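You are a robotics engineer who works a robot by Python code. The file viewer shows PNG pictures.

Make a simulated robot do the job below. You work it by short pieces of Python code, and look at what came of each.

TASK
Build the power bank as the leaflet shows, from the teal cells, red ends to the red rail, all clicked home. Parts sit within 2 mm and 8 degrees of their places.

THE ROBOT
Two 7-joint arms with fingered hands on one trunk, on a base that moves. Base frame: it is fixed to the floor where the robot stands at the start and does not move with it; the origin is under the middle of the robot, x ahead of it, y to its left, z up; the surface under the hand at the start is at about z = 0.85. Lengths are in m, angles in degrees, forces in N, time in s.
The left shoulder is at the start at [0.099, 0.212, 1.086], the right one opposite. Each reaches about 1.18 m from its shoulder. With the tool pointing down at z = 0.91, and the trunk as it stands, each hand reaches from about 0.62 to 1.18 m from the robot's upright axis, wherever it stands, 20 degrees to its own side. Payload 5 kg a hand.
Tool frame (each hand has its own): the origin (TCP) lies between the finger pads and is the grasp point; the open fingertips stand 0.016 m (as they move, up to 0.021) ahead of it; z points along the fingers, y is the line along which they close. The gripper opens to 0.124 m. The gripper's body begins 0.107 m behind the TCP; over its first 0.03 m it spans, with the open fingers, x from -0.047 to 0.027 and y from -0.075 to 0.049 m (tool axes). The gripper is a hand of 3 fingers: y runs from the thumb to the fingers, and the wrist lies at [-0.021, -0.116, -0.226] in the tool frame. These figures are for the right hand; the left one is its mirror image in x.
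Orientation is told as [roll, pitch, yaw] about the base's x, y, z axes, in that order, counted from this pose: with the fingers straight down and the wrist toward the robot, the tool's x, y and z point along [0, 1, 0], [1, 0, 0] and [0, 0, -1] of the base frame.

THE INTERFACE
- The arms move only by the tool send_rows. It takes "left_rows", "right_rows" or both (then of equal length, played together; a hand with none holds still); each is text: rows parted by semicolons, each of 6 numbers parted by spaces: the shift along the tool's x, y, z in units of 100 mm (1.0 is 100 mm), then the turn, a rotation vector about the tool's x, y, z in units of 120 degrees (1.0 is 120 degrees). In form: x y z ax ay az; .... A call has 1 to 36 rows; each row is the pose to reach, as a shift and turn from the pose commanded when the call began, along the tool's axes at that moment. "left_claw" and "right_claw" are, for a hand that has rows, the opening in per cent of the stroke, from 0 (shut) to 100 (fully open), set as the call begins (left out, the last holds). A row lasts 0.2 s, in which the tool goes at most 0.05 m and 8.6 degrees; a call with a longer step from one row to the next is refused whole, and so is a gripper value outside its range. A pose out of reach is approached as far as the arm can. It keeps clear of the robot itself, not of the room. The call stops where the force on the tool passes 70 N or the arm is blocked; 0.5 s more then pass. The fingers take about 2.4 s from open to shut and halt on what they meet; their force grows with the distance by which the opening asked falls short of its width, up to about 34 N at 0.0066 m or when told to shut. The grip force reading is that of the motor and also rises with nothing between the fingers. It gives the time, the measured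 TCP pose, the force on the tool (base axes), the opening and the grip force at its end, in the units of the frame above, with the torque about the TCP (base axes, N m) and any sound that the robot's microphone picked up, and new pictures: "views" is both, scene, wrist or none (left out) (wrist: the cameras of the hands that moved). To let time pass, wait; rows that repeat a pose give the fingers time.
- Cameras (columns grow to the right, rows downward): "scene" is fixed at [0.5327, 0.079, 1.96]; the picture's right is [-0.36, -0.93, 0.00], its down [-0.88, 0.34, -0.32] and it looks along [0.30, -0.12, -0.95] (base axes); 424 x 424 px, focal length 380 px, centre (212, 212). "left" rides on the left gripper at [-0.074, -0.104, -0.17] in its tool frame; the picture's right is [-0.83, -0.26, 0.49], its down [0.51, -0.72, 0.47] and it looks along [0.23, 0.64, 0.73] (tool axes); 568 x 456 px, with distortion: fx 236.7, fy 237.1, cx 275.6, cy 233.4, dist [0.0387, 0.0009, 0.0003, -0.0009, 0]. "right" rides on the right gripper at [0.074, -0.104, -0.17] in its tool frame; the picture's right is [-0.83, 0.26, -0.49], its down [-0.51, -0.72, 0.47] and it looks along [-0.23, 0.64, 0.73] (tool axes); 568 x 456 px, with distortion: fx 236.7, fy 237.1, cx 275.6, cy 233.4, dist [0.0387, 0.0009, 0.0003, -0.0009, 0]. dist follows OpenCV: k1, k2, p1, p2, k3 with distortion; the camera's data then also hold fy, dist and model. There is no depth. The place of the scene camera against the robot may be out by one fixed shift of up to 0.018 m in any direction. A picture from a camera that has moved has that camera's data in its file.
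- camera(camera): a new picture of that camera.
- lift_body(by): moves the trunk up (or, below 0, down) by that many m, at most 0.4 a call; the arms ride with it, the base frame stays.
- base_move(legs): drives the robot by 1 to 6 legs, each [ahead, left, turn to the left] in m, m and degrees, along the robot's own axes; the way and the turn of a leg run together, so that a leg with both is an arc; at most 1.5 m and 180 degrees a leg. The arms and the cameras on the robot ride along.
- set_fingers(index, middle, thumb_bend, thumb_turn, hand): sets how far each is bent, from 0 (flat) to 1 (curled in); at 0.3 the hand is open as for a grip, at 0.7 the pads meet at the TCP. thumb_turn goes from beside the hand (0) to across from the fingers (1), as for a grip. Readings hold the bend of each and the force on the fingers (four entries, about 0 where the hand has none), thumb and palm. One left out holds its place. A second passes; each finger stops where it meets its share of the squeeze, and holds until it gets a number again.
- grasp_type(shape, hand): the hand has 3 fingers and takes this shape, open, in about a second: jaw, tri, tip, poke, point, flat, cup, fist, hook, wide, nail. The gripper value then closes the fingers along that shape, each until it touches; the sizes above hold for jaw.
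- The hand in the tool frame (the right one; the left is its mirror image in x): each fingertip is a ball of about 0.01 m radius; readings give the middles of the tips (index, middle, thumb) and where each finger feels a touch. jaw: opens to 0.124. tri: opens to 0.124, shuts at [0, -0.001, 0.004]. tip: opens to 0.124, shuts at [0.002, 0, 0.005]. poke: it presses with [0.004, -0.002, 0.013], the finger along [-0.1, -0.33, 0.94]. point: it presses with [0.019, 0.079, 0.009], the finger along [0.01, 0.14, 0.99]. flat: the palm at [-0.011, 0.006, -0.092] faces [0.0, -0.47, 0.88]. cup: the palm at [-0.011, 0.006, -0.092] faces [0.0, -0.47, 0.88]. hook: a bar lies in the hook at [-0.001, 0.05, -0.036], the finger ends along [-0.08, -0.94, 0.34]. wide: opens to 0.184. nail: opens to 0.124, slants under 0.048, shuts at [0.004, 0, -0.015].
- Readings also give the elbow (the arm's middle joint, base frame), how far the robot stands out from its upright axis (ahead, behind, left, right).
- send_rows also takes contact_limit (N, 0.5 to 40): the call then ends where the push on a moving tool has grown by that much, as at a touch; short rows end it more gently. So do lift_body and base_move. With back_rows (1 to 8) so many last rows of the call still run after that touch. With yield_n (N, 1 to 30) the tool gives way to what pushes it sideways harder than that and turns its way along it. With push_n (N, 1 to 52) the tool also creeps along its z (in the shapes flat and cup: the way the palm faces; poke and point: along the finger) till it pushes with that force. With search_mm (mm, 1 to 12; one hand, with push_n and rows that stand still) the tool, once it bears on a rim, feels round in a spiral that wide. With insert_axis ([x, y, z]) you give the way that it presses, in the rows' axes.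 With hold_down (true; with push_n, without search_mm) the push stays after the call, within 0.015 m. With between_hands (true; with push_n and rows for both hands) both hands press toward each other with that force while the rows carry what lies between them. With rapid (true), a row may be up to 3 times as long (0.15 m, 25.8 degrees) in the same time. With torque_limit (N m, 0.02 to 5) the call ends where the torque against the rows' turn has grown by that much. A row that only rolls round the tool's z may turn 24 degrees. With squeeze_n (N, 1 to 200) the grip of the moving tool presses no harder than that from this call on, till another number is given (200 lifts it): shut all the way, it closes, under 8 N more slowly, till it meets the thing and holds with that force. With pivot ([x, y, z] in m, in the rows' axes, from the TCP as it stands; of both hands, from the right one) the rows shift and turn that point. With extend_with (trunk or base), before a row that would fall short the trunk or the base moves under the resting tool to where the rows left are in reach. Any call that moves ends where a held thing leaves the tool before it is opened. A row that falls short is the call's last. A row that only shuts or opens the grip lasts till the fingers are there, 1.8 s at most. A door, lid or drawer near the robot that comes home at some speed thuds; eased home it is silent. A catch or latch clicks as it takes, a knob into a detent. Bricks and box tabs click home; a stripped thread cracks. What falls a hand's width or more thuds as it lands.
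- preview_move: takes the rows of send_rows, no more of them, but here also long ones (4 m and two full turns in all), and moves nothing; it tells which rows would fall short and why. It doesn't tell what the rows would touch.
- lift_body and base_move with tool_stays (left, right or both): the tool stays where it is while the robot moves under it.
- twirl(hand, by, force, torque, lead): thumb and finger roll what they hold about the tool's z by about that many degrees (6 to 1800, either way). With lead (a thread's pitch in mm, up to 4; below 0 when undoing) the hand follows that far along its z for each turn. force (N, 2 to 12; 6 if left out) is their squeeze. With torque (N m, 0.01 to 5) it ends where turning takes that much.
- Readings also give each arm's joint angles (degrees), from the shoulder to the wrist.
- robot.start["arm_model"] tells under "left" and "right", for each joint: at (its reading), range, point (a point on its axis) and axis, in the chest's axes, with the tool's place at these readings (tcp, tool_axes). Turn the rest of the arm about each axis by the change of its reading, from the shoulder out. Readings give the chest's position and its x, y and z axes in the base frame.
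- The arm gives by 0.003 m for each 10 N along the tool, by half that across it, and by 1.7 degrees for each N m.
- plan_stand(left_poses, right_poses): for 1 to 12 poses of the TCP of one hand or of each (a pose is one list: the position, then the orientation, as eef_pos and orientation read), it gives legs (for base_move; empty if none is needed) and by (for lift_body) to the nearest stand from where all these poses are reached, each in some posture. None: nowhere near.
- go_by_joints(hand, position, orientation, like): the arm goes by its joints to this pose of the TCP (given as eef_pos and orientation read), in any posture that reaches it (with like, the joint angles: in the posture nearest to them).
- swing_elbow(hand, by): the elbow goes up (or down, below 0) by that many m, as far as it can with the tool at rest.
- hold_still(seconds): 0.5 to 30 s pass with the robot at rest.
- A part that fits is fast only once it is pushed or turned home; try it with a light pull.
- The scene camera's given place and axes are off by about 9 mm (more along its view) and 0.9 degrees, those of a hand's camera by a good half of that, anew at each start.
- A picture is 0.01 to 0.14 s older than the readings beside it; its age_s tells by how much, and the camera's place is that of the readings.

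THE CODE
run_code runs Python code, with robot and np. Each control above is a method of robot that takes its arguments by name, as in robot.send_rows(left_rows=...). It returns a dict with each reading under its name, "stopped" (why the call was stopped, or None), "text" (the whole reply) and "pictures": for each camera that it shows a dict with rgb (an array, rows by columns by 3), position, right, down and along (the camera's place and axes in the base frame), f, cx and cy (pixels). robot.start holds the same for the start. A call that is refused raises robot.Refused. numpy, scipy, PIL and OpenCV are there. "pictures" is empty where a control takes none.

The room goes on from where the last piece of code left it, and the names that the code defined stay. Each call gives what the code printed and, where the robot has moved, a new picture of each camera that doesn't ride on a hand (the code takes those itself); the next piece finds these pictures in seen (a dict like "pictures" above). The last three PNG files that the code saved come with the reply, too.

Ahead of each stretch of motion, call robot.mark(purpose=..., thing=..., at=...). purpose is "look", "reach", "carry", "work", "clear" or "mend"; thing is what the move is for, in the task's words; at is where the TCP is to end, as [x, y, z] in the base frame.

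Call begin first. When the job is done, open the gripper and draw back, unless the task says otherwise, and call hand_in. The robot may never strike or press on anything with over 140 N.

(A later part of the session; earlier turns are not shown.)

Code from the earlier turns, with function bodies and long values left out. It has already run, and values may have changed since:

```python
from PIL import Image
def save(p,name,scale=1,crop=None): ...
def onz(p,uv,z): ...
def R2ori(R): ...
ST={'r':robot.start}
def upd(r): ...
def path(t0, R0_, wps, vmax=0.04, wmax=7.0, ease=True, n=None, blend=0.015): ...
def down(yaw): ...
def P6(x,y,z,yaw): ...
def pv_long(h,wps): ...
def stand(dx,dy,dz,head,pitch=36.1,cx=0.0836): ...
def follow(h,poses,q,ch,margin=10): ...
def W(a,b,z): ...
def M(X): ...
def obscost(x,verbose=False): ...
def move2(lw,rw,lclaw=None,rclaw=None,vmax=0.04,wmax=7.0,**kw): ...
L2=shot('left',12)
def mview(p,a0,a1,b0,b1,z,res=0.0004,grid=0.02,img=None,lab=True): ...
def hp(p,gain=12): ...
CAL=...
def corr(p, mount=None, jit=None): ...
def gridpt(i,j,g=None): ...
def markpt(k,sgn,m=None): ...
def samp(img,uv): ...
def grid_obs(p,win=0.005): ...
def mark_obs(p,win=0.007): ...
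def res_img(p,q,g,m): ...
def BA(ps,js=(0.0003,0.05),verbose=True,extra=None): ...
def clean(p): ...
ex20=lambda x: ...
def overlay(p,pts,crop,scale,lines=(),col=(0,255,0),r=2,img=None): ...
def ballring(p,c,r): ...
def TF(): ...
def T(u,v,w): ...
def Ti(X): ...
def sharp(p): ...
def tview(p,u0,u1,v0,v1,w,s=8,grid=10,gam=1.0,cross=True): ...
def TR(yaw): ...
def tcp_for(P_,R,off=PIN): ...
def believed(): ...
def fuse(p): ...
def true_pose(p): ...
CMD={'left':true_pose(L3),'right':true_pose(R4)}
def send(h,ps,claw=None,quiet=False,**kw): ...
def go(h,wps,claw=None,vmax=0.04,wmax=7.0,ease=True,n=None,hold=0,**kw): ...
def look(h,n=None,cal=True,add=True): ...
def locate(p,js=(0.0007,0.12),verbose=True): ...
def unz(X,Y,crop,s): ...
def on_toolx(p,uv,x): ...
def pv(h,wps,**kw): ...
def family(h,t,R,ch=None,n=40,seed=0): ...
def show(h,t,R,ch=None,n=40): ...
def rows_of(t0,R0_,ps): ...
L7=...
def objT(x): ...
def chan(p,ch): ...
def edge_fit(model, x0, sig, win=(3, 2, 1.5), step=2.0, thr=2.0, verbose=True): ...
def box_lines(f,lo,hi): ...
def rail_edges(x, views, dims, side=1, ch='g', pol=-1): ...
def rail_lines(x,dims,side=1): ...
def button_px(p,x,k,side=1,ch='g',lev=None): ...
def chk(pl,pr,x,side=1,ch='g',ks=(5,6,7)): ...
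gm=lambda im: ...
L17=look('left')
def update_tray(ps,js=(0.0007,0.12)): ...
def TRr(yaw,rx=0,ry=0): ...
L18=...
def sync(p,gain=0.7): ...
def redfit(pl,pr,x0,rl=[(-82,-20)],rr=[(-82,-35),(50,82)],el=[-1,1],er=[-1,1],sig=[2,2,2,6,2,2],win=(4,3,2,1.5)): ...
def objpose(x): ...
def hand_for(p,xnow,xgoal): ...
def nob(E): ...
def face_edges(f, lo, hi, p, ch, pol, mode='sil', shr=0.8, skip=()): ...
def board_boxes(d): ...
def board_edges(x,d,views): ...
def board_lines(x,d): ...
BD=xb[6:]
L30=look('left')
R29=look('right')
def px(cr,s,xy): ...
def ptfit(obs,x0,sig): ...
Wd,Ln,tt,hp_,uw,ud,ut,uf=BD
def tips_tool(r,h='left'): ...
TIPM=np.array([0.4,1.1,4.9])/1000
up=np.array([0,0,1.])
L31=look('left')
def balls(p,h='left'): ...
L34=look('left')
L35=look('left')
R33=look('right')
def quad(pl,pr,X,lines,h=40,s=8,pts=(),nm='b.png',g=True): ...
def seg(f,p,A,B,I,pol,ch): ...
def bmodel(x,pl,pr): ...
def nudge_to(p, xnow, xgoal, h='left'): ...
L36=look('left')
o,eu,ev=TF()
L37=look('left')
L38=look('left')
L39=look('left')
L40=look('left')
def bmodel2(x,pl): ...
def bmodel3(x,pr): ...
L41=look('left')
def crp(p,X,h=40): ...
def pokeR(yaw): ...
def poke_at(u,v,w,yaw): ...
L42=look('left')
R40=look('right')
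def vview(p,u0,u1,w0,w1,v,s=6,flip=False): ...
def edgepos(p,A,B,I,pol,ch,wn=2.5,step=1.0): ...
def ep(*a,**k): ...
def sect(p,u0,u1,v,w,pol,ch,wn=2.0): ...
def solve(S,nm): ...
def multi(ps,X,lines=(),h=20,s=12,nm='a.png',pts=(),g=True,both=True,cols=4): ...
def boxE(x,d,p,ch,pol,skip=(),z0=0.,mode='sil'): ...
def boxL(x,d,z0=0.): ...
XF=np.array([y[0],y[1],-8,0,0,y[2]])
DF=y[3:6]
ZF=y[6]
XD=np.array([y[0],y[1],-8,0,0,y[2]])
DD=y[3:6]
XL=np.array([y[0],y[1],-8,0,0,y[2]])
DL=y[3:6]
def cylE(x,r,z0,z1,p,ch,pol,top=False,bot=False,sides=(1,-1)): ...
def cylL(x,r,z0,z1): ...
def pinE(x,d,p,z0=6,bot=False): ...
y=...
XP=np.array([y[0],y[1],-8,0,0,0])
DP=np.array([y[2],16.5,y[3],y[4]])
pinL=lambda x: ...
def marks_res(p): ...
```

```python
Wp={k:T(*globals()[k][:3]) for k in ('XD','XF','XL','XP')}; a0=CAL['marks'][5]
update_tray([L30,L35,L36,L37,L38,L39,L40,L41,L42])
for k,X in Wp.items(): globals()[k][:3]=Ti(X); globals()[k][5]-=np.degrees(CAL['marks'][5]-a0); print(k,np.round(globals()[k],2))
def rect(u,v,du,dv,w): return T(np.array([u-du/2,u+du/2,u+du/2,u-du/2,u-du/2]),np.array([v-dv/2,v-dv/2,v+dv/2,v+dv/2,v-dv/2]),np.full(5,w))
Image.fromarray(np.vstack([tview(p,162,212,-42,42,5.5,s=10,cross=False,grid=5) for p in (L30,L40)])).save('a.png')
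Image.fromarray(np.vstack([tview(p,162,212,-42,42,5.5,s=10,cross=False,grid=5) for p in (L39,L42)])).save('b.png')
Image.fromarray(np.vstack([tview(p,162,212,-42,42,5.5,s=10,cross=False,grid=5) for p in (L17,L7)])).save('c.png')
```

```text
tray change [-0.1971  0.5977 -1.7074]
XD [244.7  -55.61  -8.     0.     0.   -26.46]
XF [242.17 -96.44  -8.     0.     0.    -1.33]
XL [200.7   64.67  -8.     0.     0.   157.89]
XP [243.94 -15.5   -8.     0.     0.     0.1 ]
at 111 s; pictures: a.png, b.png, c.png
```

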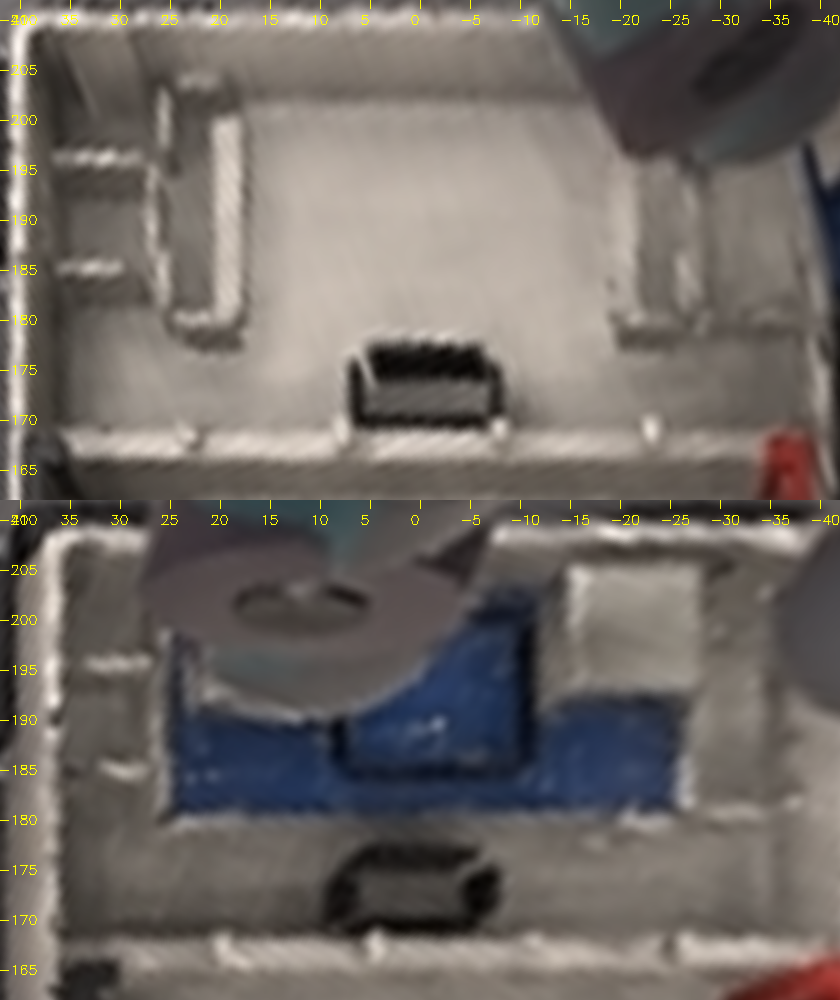

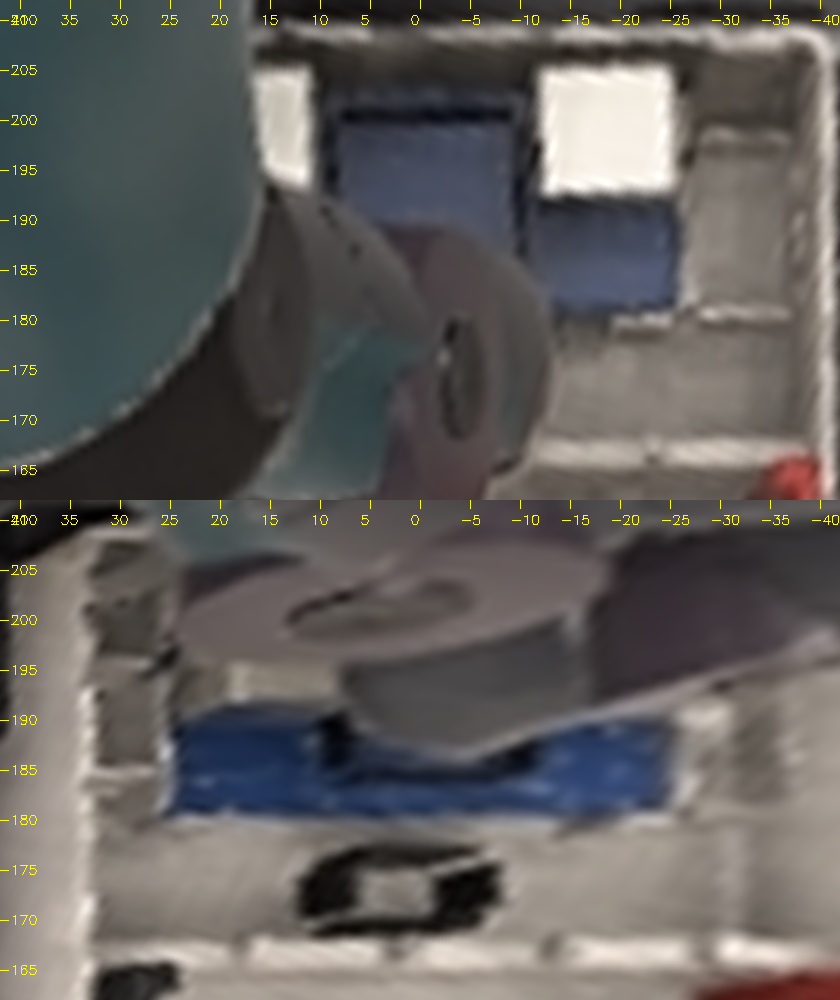

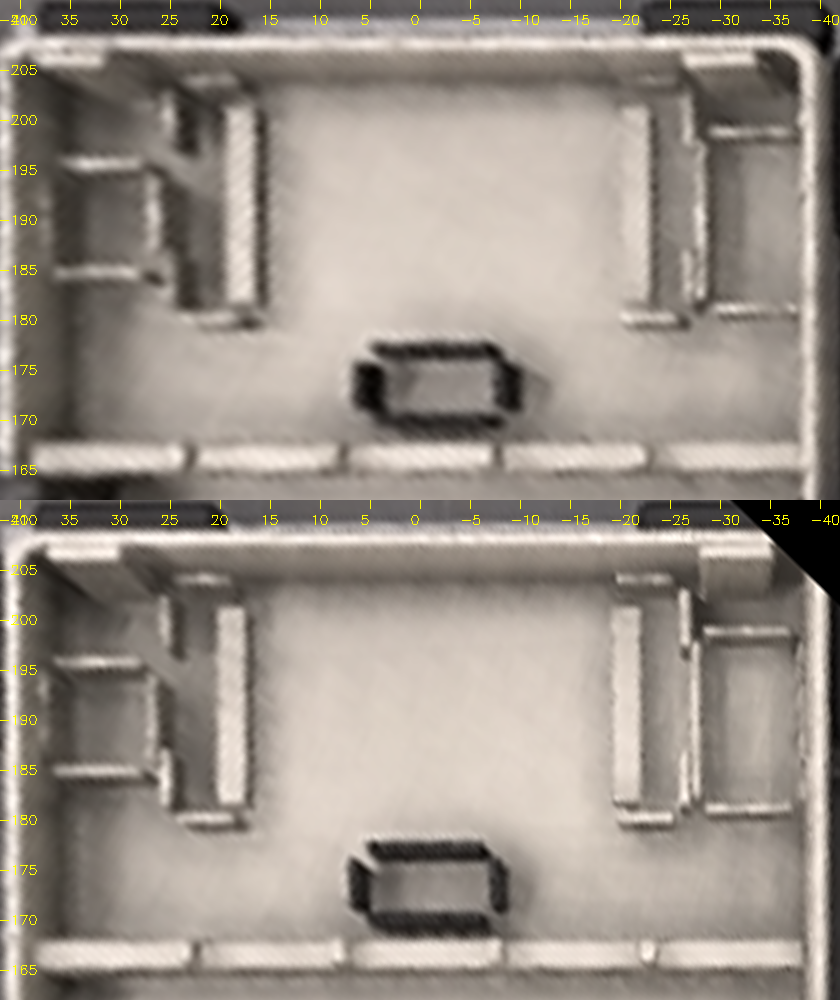

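```python
SEAT=dict(lamp=np.array([189.8,-32.6,0,0,0,0.]),pin=np.array([190.3,32.0,0,0,0,0.]),fuse=np.array([173.3,-0.4,0,0,0,0.]),disp=np.array([192.0,-0.3,5.1,0,0,0.]))
def pinch_pose(x,zb,yaw,tipm=None):
    R=TR(yaw); return objT(x)((0,0,zb))-R@(TIPM if tipm is None else tipm),R
TIPM=np.array([-0.3,1.0,4.9])/1000
tgL,RgL=pinch_pose(XL,11.9,XL[5]-90)
t0,R0_=CMD['left']
robot.mark(purpose='clear',thing='board',at=list(map(float,T(194,20,55))))
r=go('left',[(t0+up*0.012,R0_,0.008),(T(194,20,55),TR(-70))],wmax=8)
robot.mark(purpose='reach',thing='yellow lamp',at=list(map(float,tgL)))
r=upd(robot.grasp_type(shape='tip',hand='left'))
wps=[(tgL+up*0.040,TR(20)),(tgL+up*0.028,RgL),(tgL+up*0.013,RgL,0.008)]
print(pv('left',wps,wmax=8))
r=go('left',wps,claw=15,wmax=8,squeeze_n=5)
L43=look('left'); R41=look('right'); B=balls(L43); print(np.round(Ti(B),1),r['left_fingertips'])
multi([L43,R41],T(*XL[:2],0),boxL(XL,DL),h=35,s=9,nm='a.png',pts=B[[0,2]])
```

```text
t 112.6 stop: None | left T [194.   19.4  55.3] z 0.9229 [0.0, 0.1, -80.1] F [-0.3, -0.7, -0.1] open 0.0001 g 0.0 [0.0, 0.0, 0.1, 0.0, 0.0, 0.1]
21 every row is in reach
True
t 118.4 stop: None | left T [200.   61.   29.2] z 0.8968 [-0.2, 0.4, 57.5] F [-1.8, -0.1, 14.6] open 0.0174 g 0.2 [0.1, 0.0, 0.1, 0.0, 14.6, 0.0]
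   > left_touch: [-, -, [-0.0031, -0.0235, 0.0161]]
pic 95 left 44 1 med 0.09 jit [ 0.45 -0.8  -0.06] [-0.13 -0.02  0.04] sd [0.06 0.07 0.12] | T [200.75  60.5   28.9 ] [-0.3   0.46 57.51] | true-cmd [ 0.7  -3.36  7.1 ] [-0.55 -0.01  0.04]
pic 96 right 83 0 med 0.13 jit [-0.21 -0.9  -0.18] [-0.   -0.04  0.03] sd [0.15 0.1  0.24] | T [  80.09 -277.11   89.94] [ 6.62 24.65 22.28] | true-cmd [-1.18 -0.69  0.57] [ 0.05 -0.09  0.04]
[[209.6  79.3  23.5]
 [187.3  63.4  85.1]
 [193.7  44.2  25.4]] [[-0.0018, 0.0193, 0.0045], [0.0126, -0.0043, -0.0569], [-0.0003, -0.0192, 0.0029]]
at 118 s; pictures: scene, a.png
```

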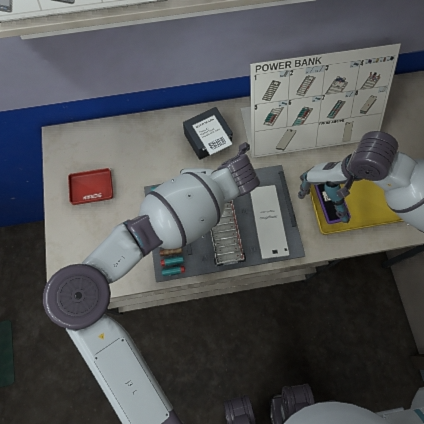

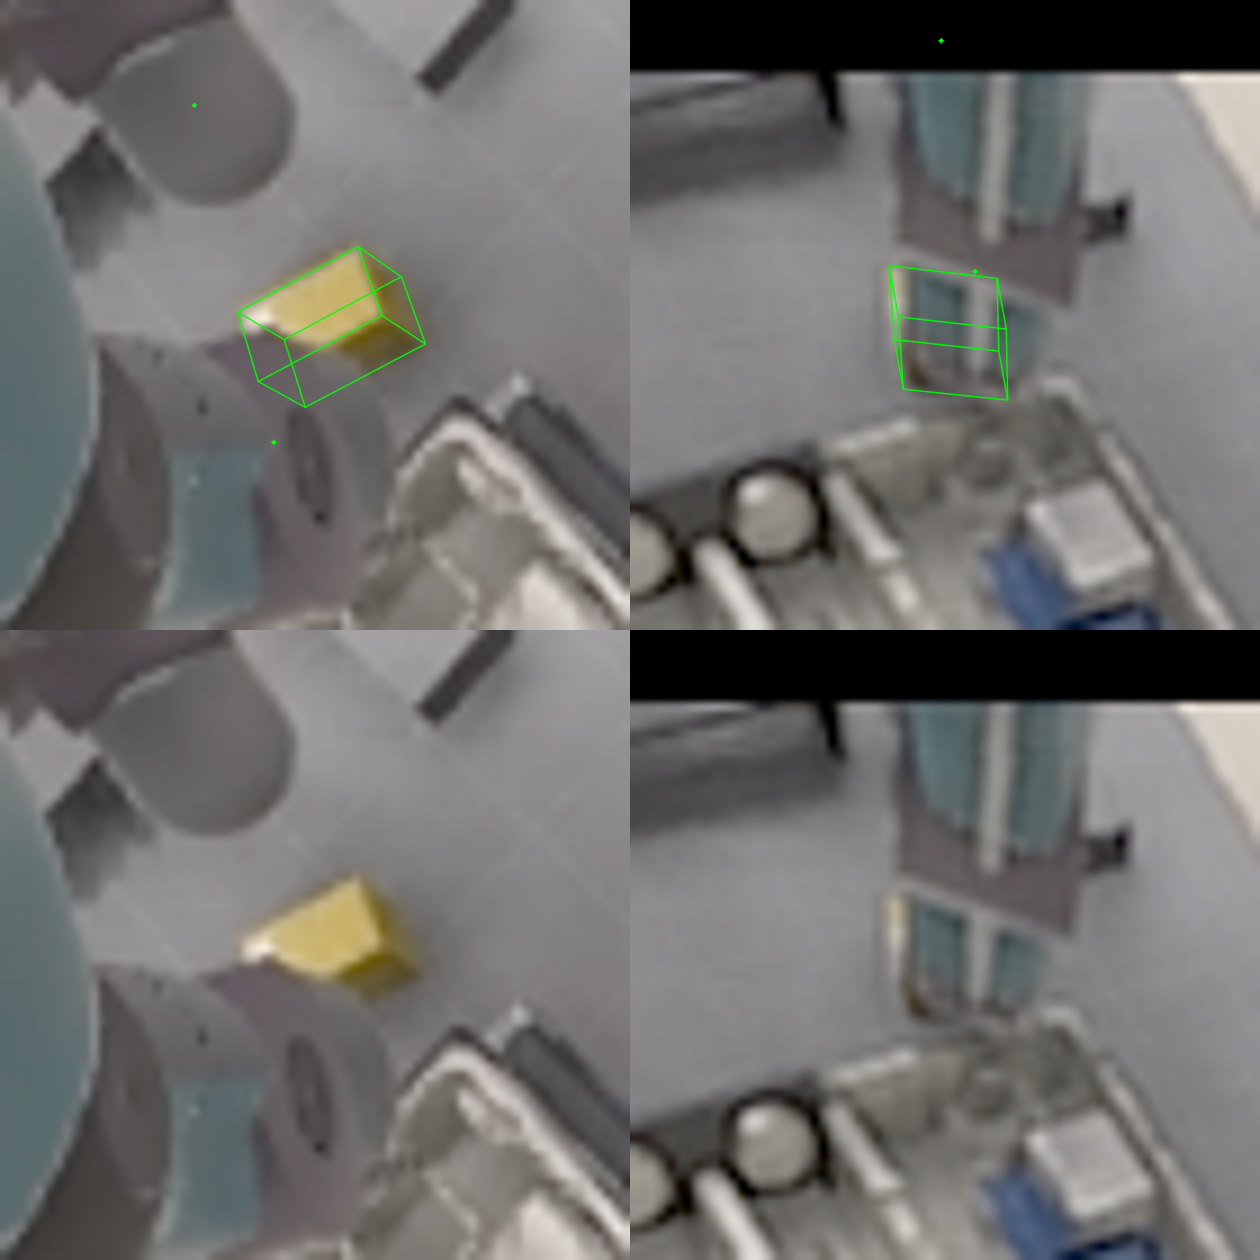

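```python
tgL,RgL=pinch_pose(XL,11.9,XL[5]-180)
tp,Rp=pinch_pose(SEAT['lamp']+[0,0,13,0,0,0],11.9,-180)
t0,R0_=CMD['left']
def pvlong(h,wps):
    t0,R0_=CMD[h]; ps=path(t0,R0_,wps,0.1,20,False,None)
    r=robot.preview_move(**{h+'_rows':rows_of(t0,R0_,ps)}); print(len(ps),r['text'][:900]); return r
r=pvlong('left',[(t0+up*0.025,R0_),(tgL+up*0.02,RgL),(tgL,RgL),(tgL+up*0.04,RgL),((tp+tgL)/2+up*0.04,TR(-100)),(tp+up*0.01,Rp),(tp,Rp)])
print(ST['r']['left_joint angles'],ST['r']['left_elbow'])
show('left',tp,Rp)
# leaflet corners
for nm,uv in (('leaflet foot left',(355,198)),('leaflet foot right',(567,158)),('printer near corner',(303,178)),('stand back',(314,123))):
    print(nm,np.round(Ti(onz(corr(L35),np.array(uv,float),0.857))))
```

```text
14 every row is in reach
left fingertips at the last pose, as now bent (base frame): [[0.899, -0.115, 0.892], [0.919, -0.134, 0.954], [0.936, -0.124, 0.894]]
[145.8, 26.8, -112.3, 94.5, 79.0, -100.2, 131.0] [0.7033, 0.2862, 1.2164]
    j6 -1 [(12, [147, 6, -133, 56, 152, -103, -146], 1.23), (9, [143, 9, -123, 56, 144, -106, -141], 1.21)]
    j6 1 [(12, [148, 5, -135, 56, -26, 103, 33], 1.24), (11, [146, 7, -130, 56, -30, 104, 35], 1.23)]
leaflet foot left [ 306. -132.  -11.]
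leaflet foot right [ 301. -426.  -11.]
printer near corner [362. -76. -11.]
stand back [ 490. -132.  -11.]
at 118 s; pictures: scene
```

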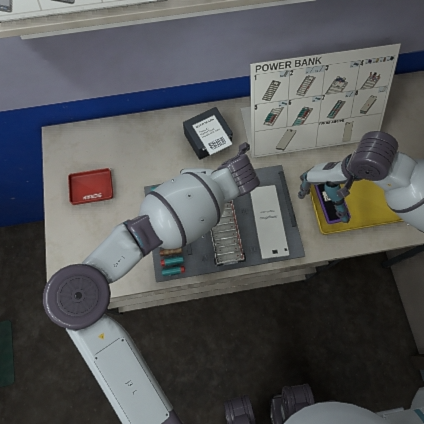

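```python
robot.mark(purpose='mend',thing='yellow lamp',at=list(map(float,tgL)))
wps=[(t0+up*0.016,R0_,0.008),(tgL+up*0.028,RgL),(tgL+up*0.012,RgL,0.008)]
r=go('left',wps,claw=21,wmax=8)
L44=look('left'); R42=look('right'); B=balls(L44); print(np.round(Ti(B),1),r['left_fingertips'])
def fitbox(x0,d,views,ch,pol,free=(0,1,5),sig=(1.5,1.5,1.5,4,4,5),win=(2,1.5,1.2),z0=0.,verbose=True):
    x0=np.array(x0,float); free=list(free)
    def full(y): x=x0.copy(); x[free]=y; return x
    y=edge_fit(lambda y:sum([boxE(full(y),d,p,ch,pol,skip=sk,z0=z0) for p,sk in views],[]),x0[free],np.array(sig)[free],win=win,verbose=verbose)
    return full(y)
XL2=fitbox(XL,DL,[(L44,()),(L40,()),(L42,())],'yel',1)
multi([L44,R42],T(*XL[:2],0),boxL(XL2,DL),h=35,s=9,nm='a.png',pts=B[[0,2]])
```

```text
t 122.2 stop: None | left T [201.5  63.4  18.9] z 0.8865 [-0.2, -0.2, -32.4] F [-0.1, -0.4, 0.2] open 0.0243 g 0.1 [0.1, 0.1, 0.1, 0.0, 0.1, 0.0]
pic 97 left 52 5 med 0.10 jit [-0.01 -0.25  1.19] [-0.05  0.05 -0.01] sd [0.06 0.05 0.16] | T [200.88  63.2   20.19] [ -0.23  -0.13 -32.41] | true-cmd [ 0.99 -2.13 -0.61] [-0.26  0.01  0.12]
pic 98 right 83 0 med 0.12 jit [-0.67 -0.54 -0.57] [-0.   -0.11  0.06] sd [0.16 0.09 0.25] | T [  81.28 -276.9    89.18] [ 6.65 24.68 22.29] | true-cmd [ 0.02 -0.48 -0.2 ] [ 0.06 -0.04  0.03]
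[[223.5  53.   14.4]
 [203.2  76.8  76.3]
 [180.6  72.1  15.3]] [[-0.0017, 0.0233, 0.0051], [0.0126, -0.0043, -0.0569], [0.0, -0.0237, 0.0041]]
x [200.47  64.63 158.03] 
sd [0.04 0.04 0.4 ]
97:7/0.17 97:2/0.12 97:3/0.00 97:1/0.44 97:1/0.80 - 89:8/-0.41 89:8/-0.30 89:5/-0.07 89:5/-0.26 89:2/-0.46 89:2/-0.16 93:8/0.06 93:8/0.09 93:5/0.02 93:5/0.13 93:4/0.24 93:4/0.07
at 122 s; pictures: scene, a.png
```

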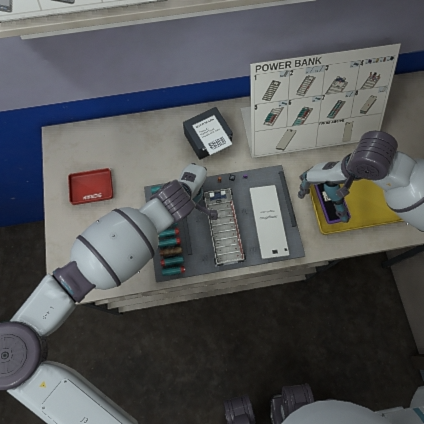

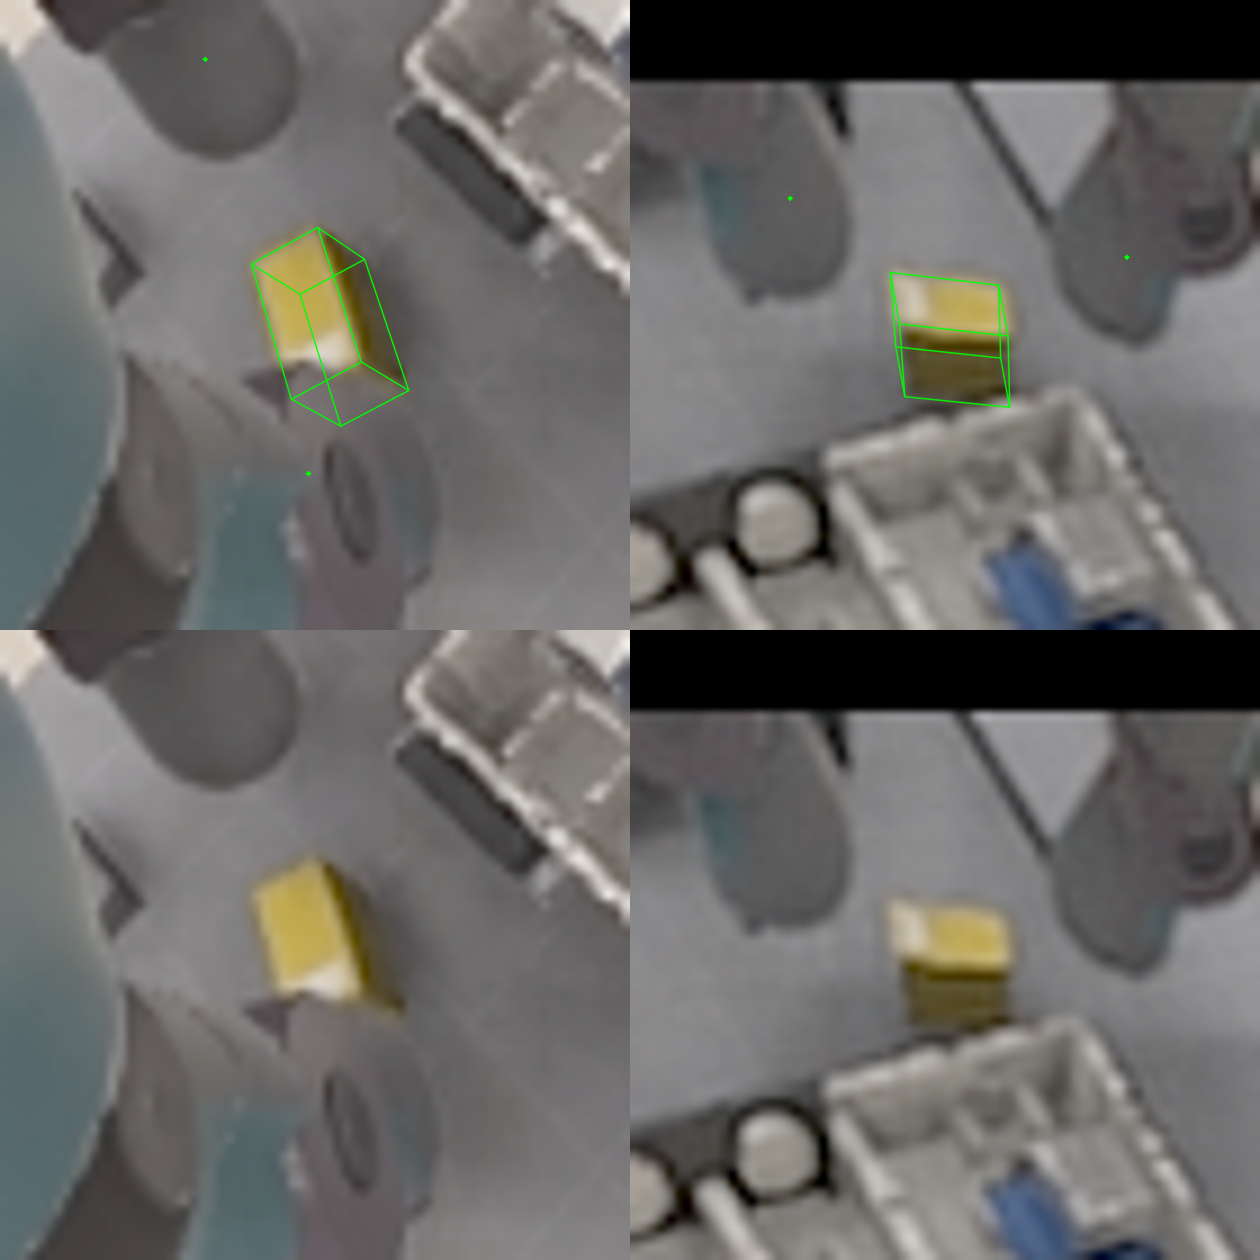

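```python
TIPM=np.array([-0.5,1.0,4.85])/1000
def fix(p,tg,Rg,h='left'):
    # command that should bring the true pose (seen in p) to tg,Rg
    t,R=true_pose(p); t0,R0_=CMD[h]; return t0+(tg-t),Rg@R.T@R0_
tgL,RgL=pinch_pose(XL2,12.1,XL2[5]-180+3.5)
tc,Rc=fix(L44,tgL,RgL)
robot.mark(purpose='reach',thing='yellow lamp',at=list(map(float,tgL)))
r=go('left',[(tc+up*0.006,Rc,0.004),(tc,Rc,0.003)],contact_limit=2.5)
L45=look('left'); B=balls(L45); print(np.round(Ti(B),1),np.round(Ti(true_pose(L45)[0])-Ti(tgL),2))
```

```text
t 123.4 stop: None | left T [200.7  64.8  10.2] z 0.8778 [0.0, 0.5, -29.2] F [-0.7, -0.1, -0.2] open 0.0243 g 0.0 [0.0, 0.0, 0.0, 0.0, 0.1, 0.1]
pic 99 left 52 5 med 0.12 jit [-0.96  1.02 -0.16] [-0.07  0.08 -0.07] sd [0.05 0.05 0.15] | T [199.62  65.01   9.77] [ -0.11   0.39 -29.24] | true-cmd [ 0.93 -2.54  0.21] [-0.17  0.39 -0.22]
[[222.7  56.1   3.8]
 [201.7  78.5  66. ]
 [178.8  72.8   5.1]] [-0.06 -0.41  0.82]
at 123 s; pictures: scene
```

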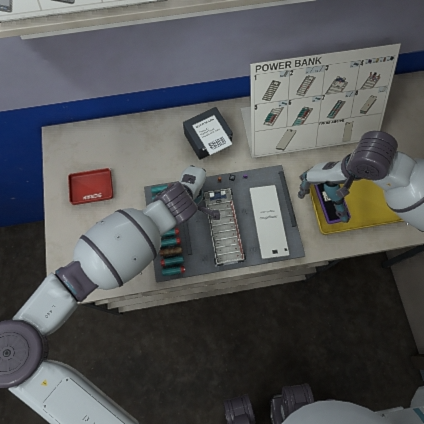

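```python
t0,R0_=CMD['left']
r=send('left',[(t0+(0.4*ev-0.6*up)/1000,R0_)]*2,claw=0,squeeze_n=5)
print(r['left_fingertips'])
if r['left_gripper_force']<3: r=send('left',[CMD['left']],claw=0); print(r['left_fingertips'])
L46=look('left'); R43=look('right'); B=balls(L46); print(np.round(Ti(B),1))
XL3=fitbox(XL2,DL,[(L46,()),(R43,())],'yel',1,free=range(6),sig=(1.5,1.5,0.5,3,3,5))
multi([L46,R43],T(*XL[:2],0),boxL(XL3,DL),h=28,s=11,nm='a.png',pts=B[[0,2]])
```

```text
t 124.7 stop: None | left T [200.6  64.9  10.2] z 0.8778 [-0.1, 0.2, -29.2] F [0.4, -0.5, 2.8] open 0.0086 g 4.6 [8.3, 0.0, 0.0, 0.0, 6.0, 0.0]
   > left_touch: [[-0.0036, 0.0093, 0.0091], -, [-0.0002, -0.0079, 0.006]]
[[-0.002, 0.0158, 0.0063], [0.0124, -0.0041, -0.0625], [0.0001, -0.0157, 0.0039]]
pic 100 left 54 5 med 0.11 jit [-0.82  1.12 -0.38] [-0.    0.12 -0.07] sd [0.05 0.05 0.15] | T [199.67  65.22   9.54] [ -0.13   0.25 -29.24] | true-cmd [ 0.98 -2.72  0.58] [-0.26  0.28 -0.22]
pic 101 right 85 0 med 0.13 jit [-0.49 -0.5  -0.48] [-0.02 -0.05  0.06] sd [0.16 0.09 0.25] | T [  81.22 -276.87   89.42] [ 6.66 24.74 22.3 ] | true-cmd [-0.05 -0.45  0.04] [0.04 0.01 0.04]
[[215.6  58.4   2.5]
 [201.7  78.5  71.3]
 [186.5  70.6   5. ]]
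x [199.06  65.23  -7.99  -0.48   1.39 154.08] 
sd [0.3  0.19 0.25 1.32 1.66 1.71]
100:4/0.05 100:5/0.05 100:3/0.44 - 100:1/-0.28 - 101:6/0.18 101:5/0.78 101:2/0.18 101:2/1.11 101:3/-0.48 -
at 125 s; pictures: scene, a.png
```

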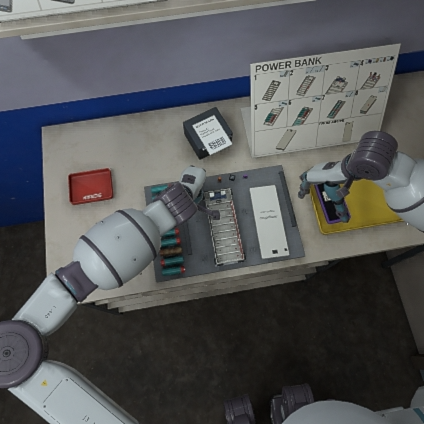

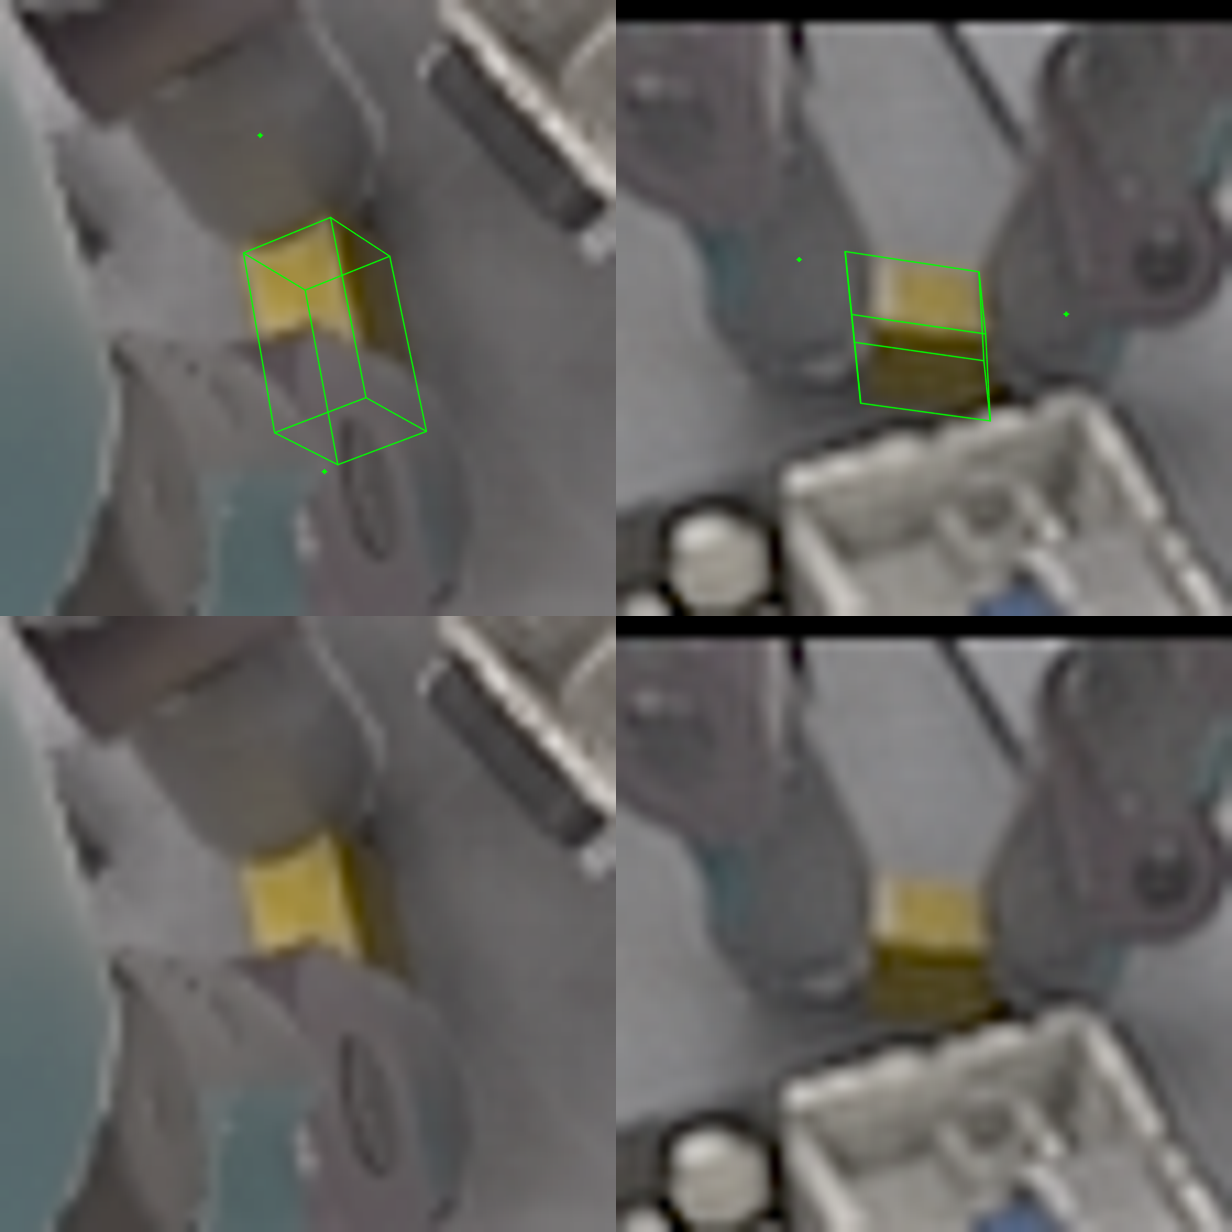

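```python
xn=XL3.copy(); xn[3:5]=0; xn[5]=155.5
xg=SEAT['lamp']+[0,0,18,0,0,0]
tg,Rg=hand_for(L46,xn,xg); print(np.round(Ti(tg),1),np.round(R2ori(Rg),1))
sync(L46,0.6)
t0,R0_=CMD['left']
robot.mark(purpose='carry',thing='yellow lamp',at=list(map(float,tg-up*0.005)))
wps=[(t0+up*0.008,R0_,0.006),(t0+up*0.034,TR(-40),0.012),((t0+up*0.034+tg+up*0.008)/2,TR(-105)),(tg+up*0.008,Rg),(tg,Rg,0.005)]
print(pv('left',wps,wmax=8))
r=go('left',wps,wmax=8); print(r['left_fingertips'],r['left_joint angles'])
L47=look('left'); R44=look('right'); B=balls(L47); print(np.round(Ti(B),1))
multi([L47,R44],T(*xg[:3]),boxL(xg,DL),h=30,s=10,nm='a.png',pts=B[[0,2]]); save(L47,'b.png',2)
```

```text
[189.2 -32.8  35.5] [ -0.1   0.2 175.3]
24 every row is in reach
True
t 129.8 stop: None | left T [190.4 -33.4  35.1] z 0.9027 [-0.3, 0.2, 175.2] F [0.7, 0.3, -1.0] open 0.0074 g 4.7 [5.9, 0.0, 0.0, 0.0, 5.3, 0.0]
   > left_touch: [[-0.0028, 0.0078, 0.0067], -, [-0.0009, -0.0082, 0.0069]]
[[-0.0031, 0.0146, 0.0059], [0.0125, -0.0028, -0.069], [0.0001, -0.0157, 0.0039]] [131.8, 14.2, -95.5, 56.8, 125.5, -113.5, -126.1]
pic 102 left 93 0 med 0.10 jit [1.21 0.82 0.28] [ 0.03 -0.06 -0.08] sd [0.05 0.05 0.07] | T [191.2  -32.58  35.32] [ -0.34   0.27 175.16] | true-cmd [ 1.96  0.26 -0.22] [ 0.2  -0.04 -0.1 ]
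pic 103 right 60 0 med 0.09 jit [-0.45 -0.42 -0.27] [-0.06 -0.    0.08] sd [0.18 0.1  0.26] | T [  81.78 -276.4    89.22] [ 6.63 24.81 22.32] | true-cmd [ 0.51  0.02 -0.15] [-0.    0.07  0.06]
[[175.  -31.7  28.7]
 [193.5 -46.  103.5]
 [205.4 -32.   30.8]]
at 130 s; pictures: scene, a.png, b.png
```

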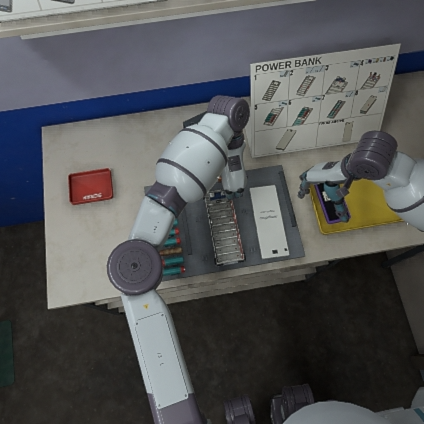

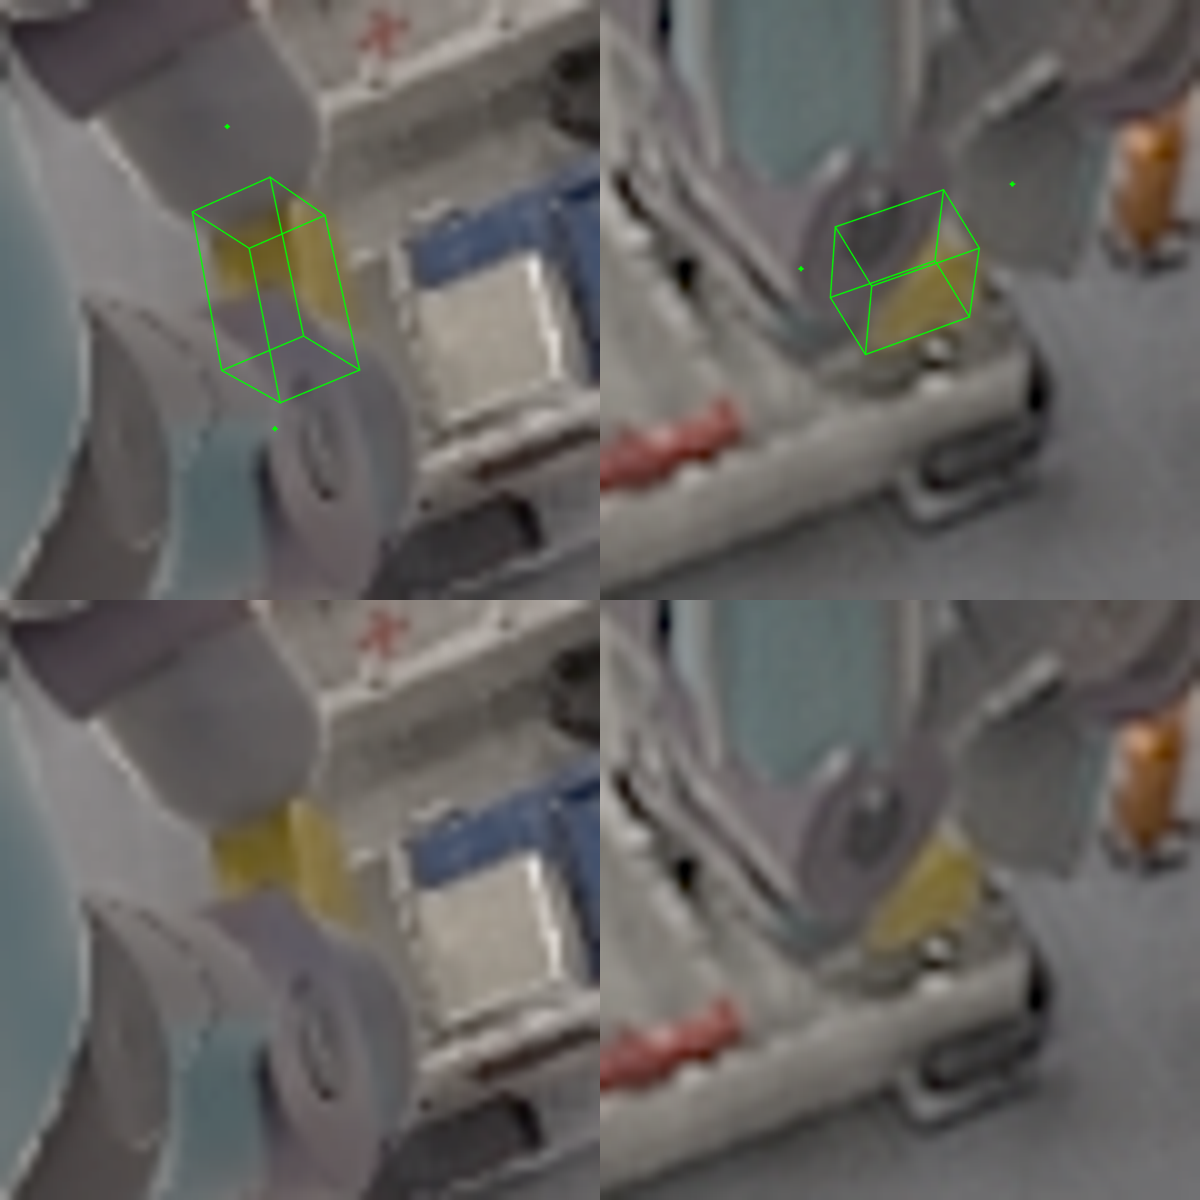

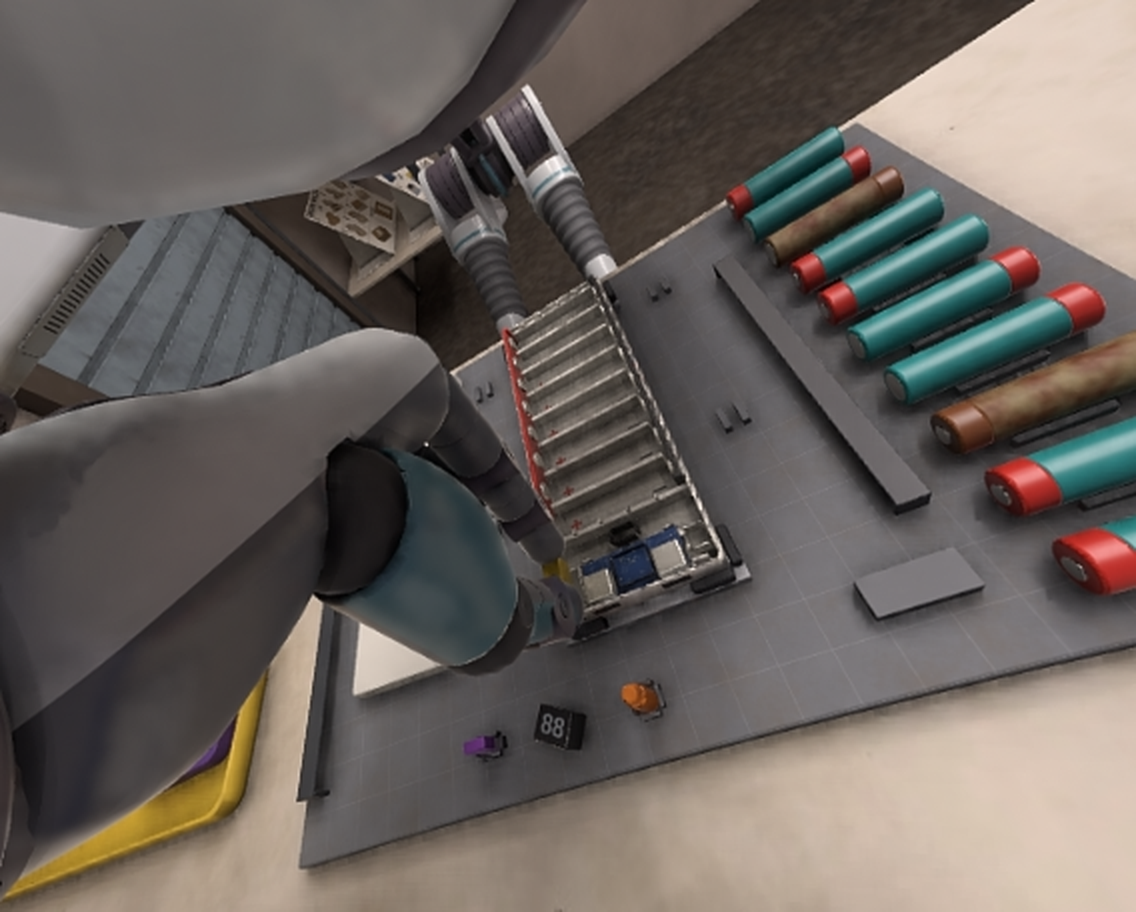

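```python
a,b,h=DL[0]/2,DL[1]/2,DL[2]
def lampE(x,pl,pr):
    f=objT(x)
    return [seg(f,pl,(-a+3,-b,h),(-a+7,-b,h),(0,1,0),1,'yel'),seg(f,pl,(-a+1.5,b,h),(-a+8,b,h),(0,1,0),1,'g'),
            seg(f,pl,(-a+1,b,0),(-a+10,b,0),(0,-1,0),1,'yel'),seg(f,pl,(-a,b,1.5),(-a,b,h-1.5),(1,0,0),1,'yel'),
            seg(f,pr,(-a+2,-b,0),(a-1.5,-b,0),(0,0,1),1,'yel'),seg(f,pr,(a,-b,1.5),(a,-b,h-2),(-1,0,0),1,'yel')]
xn=edge_fit(lambda x:lampE(x,L47,R44),xg+[1.5,0.5,-0.2,-5,0,0],[1,1.5,0.6,8,3,3],win=(2.5,1.5,1.2),step=1.0)
multi([L47,R44],T(*xg[:3]),boxL(xn,DL),h=20,s=15,nm='a.png')
```

```text
x [190.85 -31.94  16.85  -0.09  -2.28   3.01] 
sd [0.19 0.1  0.14 0.73 1.68 0.98]
102:4/0.12 102:6/-0.11 102:9/0.07 102:5/-0.01 103:9/0.00 103:5/-0.00
at 130 s; pictures: a.png
```

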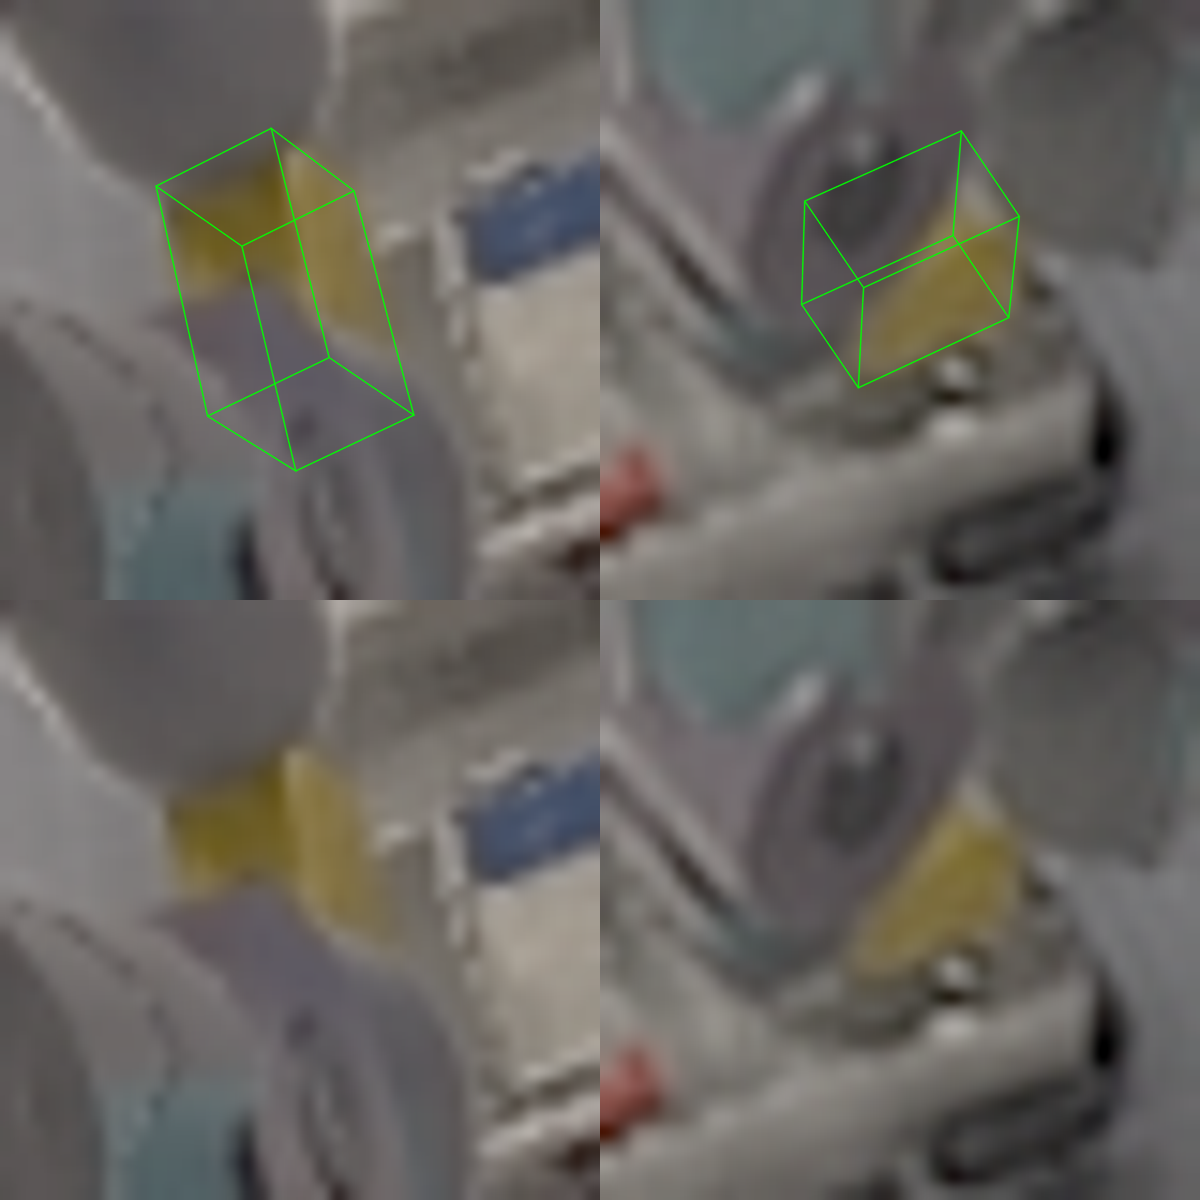

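```python
m_keep=CAL['marks'].copy(); jk=[p['jit'].copy() for p in (L44,L45,L46)]
update_tray([L44,L45,L46]); CAL['marks']=m_keep
for p,j in zip((L44,L45,L46),jk): p['jit']=j
def bm47(x):
    f=objT(x); Bx=board_boxes(BD)
    return face_edges(f,*Bx[1],L47,'g',1,'top',shr=1.5)+face_edges(f,*Bx[2],L47,'g',1,'top',shr=1.5)+[seg(f,L47,(-Wd/2,-23,tt),(-Wd/2,-8,tt),(1,0,0),1,'blue'),seg(f,L47,(-Wd/2,8,tt),(-Wd/2,23,tt),(1,0,0),1,'blue')]
xB=edge_fit(lambda y:bm47(np.r_[y[:3],0,0,y[3]])+bmodel2(np.r_[y[:3],0,0,y[3]],L42)[:3]+bmodel3(np.r_[y[:3],0,0,y[3]],R42),[192,-0.3,3.5,0],[1,1,1,1],win=(1.5,1.2))
xB=np.r_[xB[:3],0,0,xB[3]]
multi([L47,L44,L42,R42],T(192,0,5),board_lines(xB,BD)+[rect(189.8,-32.6,17.7,10.3,5.5),rect(190.3,32,10.8,10.7,5.5),rect(173.3,-.4,7.4,13.8,5.5)],h=45,s=4,nm='a.png')
Image.fromarray(tview(L47,162,212,-42,42,5.5,s=12,cross=False,grid=5,gam=0.7)).save('b.png')
```

```text
tray change [-0.1411 -0.1151 -0.2945]
x [191.94  -0.31   3.24   0.1 ] 
sd [0.05 0.06 0.1  0.13]
102:5/-0.03 102:5/-0.05 102:6/0.06 102:6/-0.15 102:5/0.11 102:5/0.07 102:5/0.01 102:5/-0.12 102:7/-0.13 102:8/-0.08 93:17/0.04 93:3/0.20 - 98:18/0.15 98:2/0.38 98:2/0.85
at 130 s; pictures: a.png, b.png
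```

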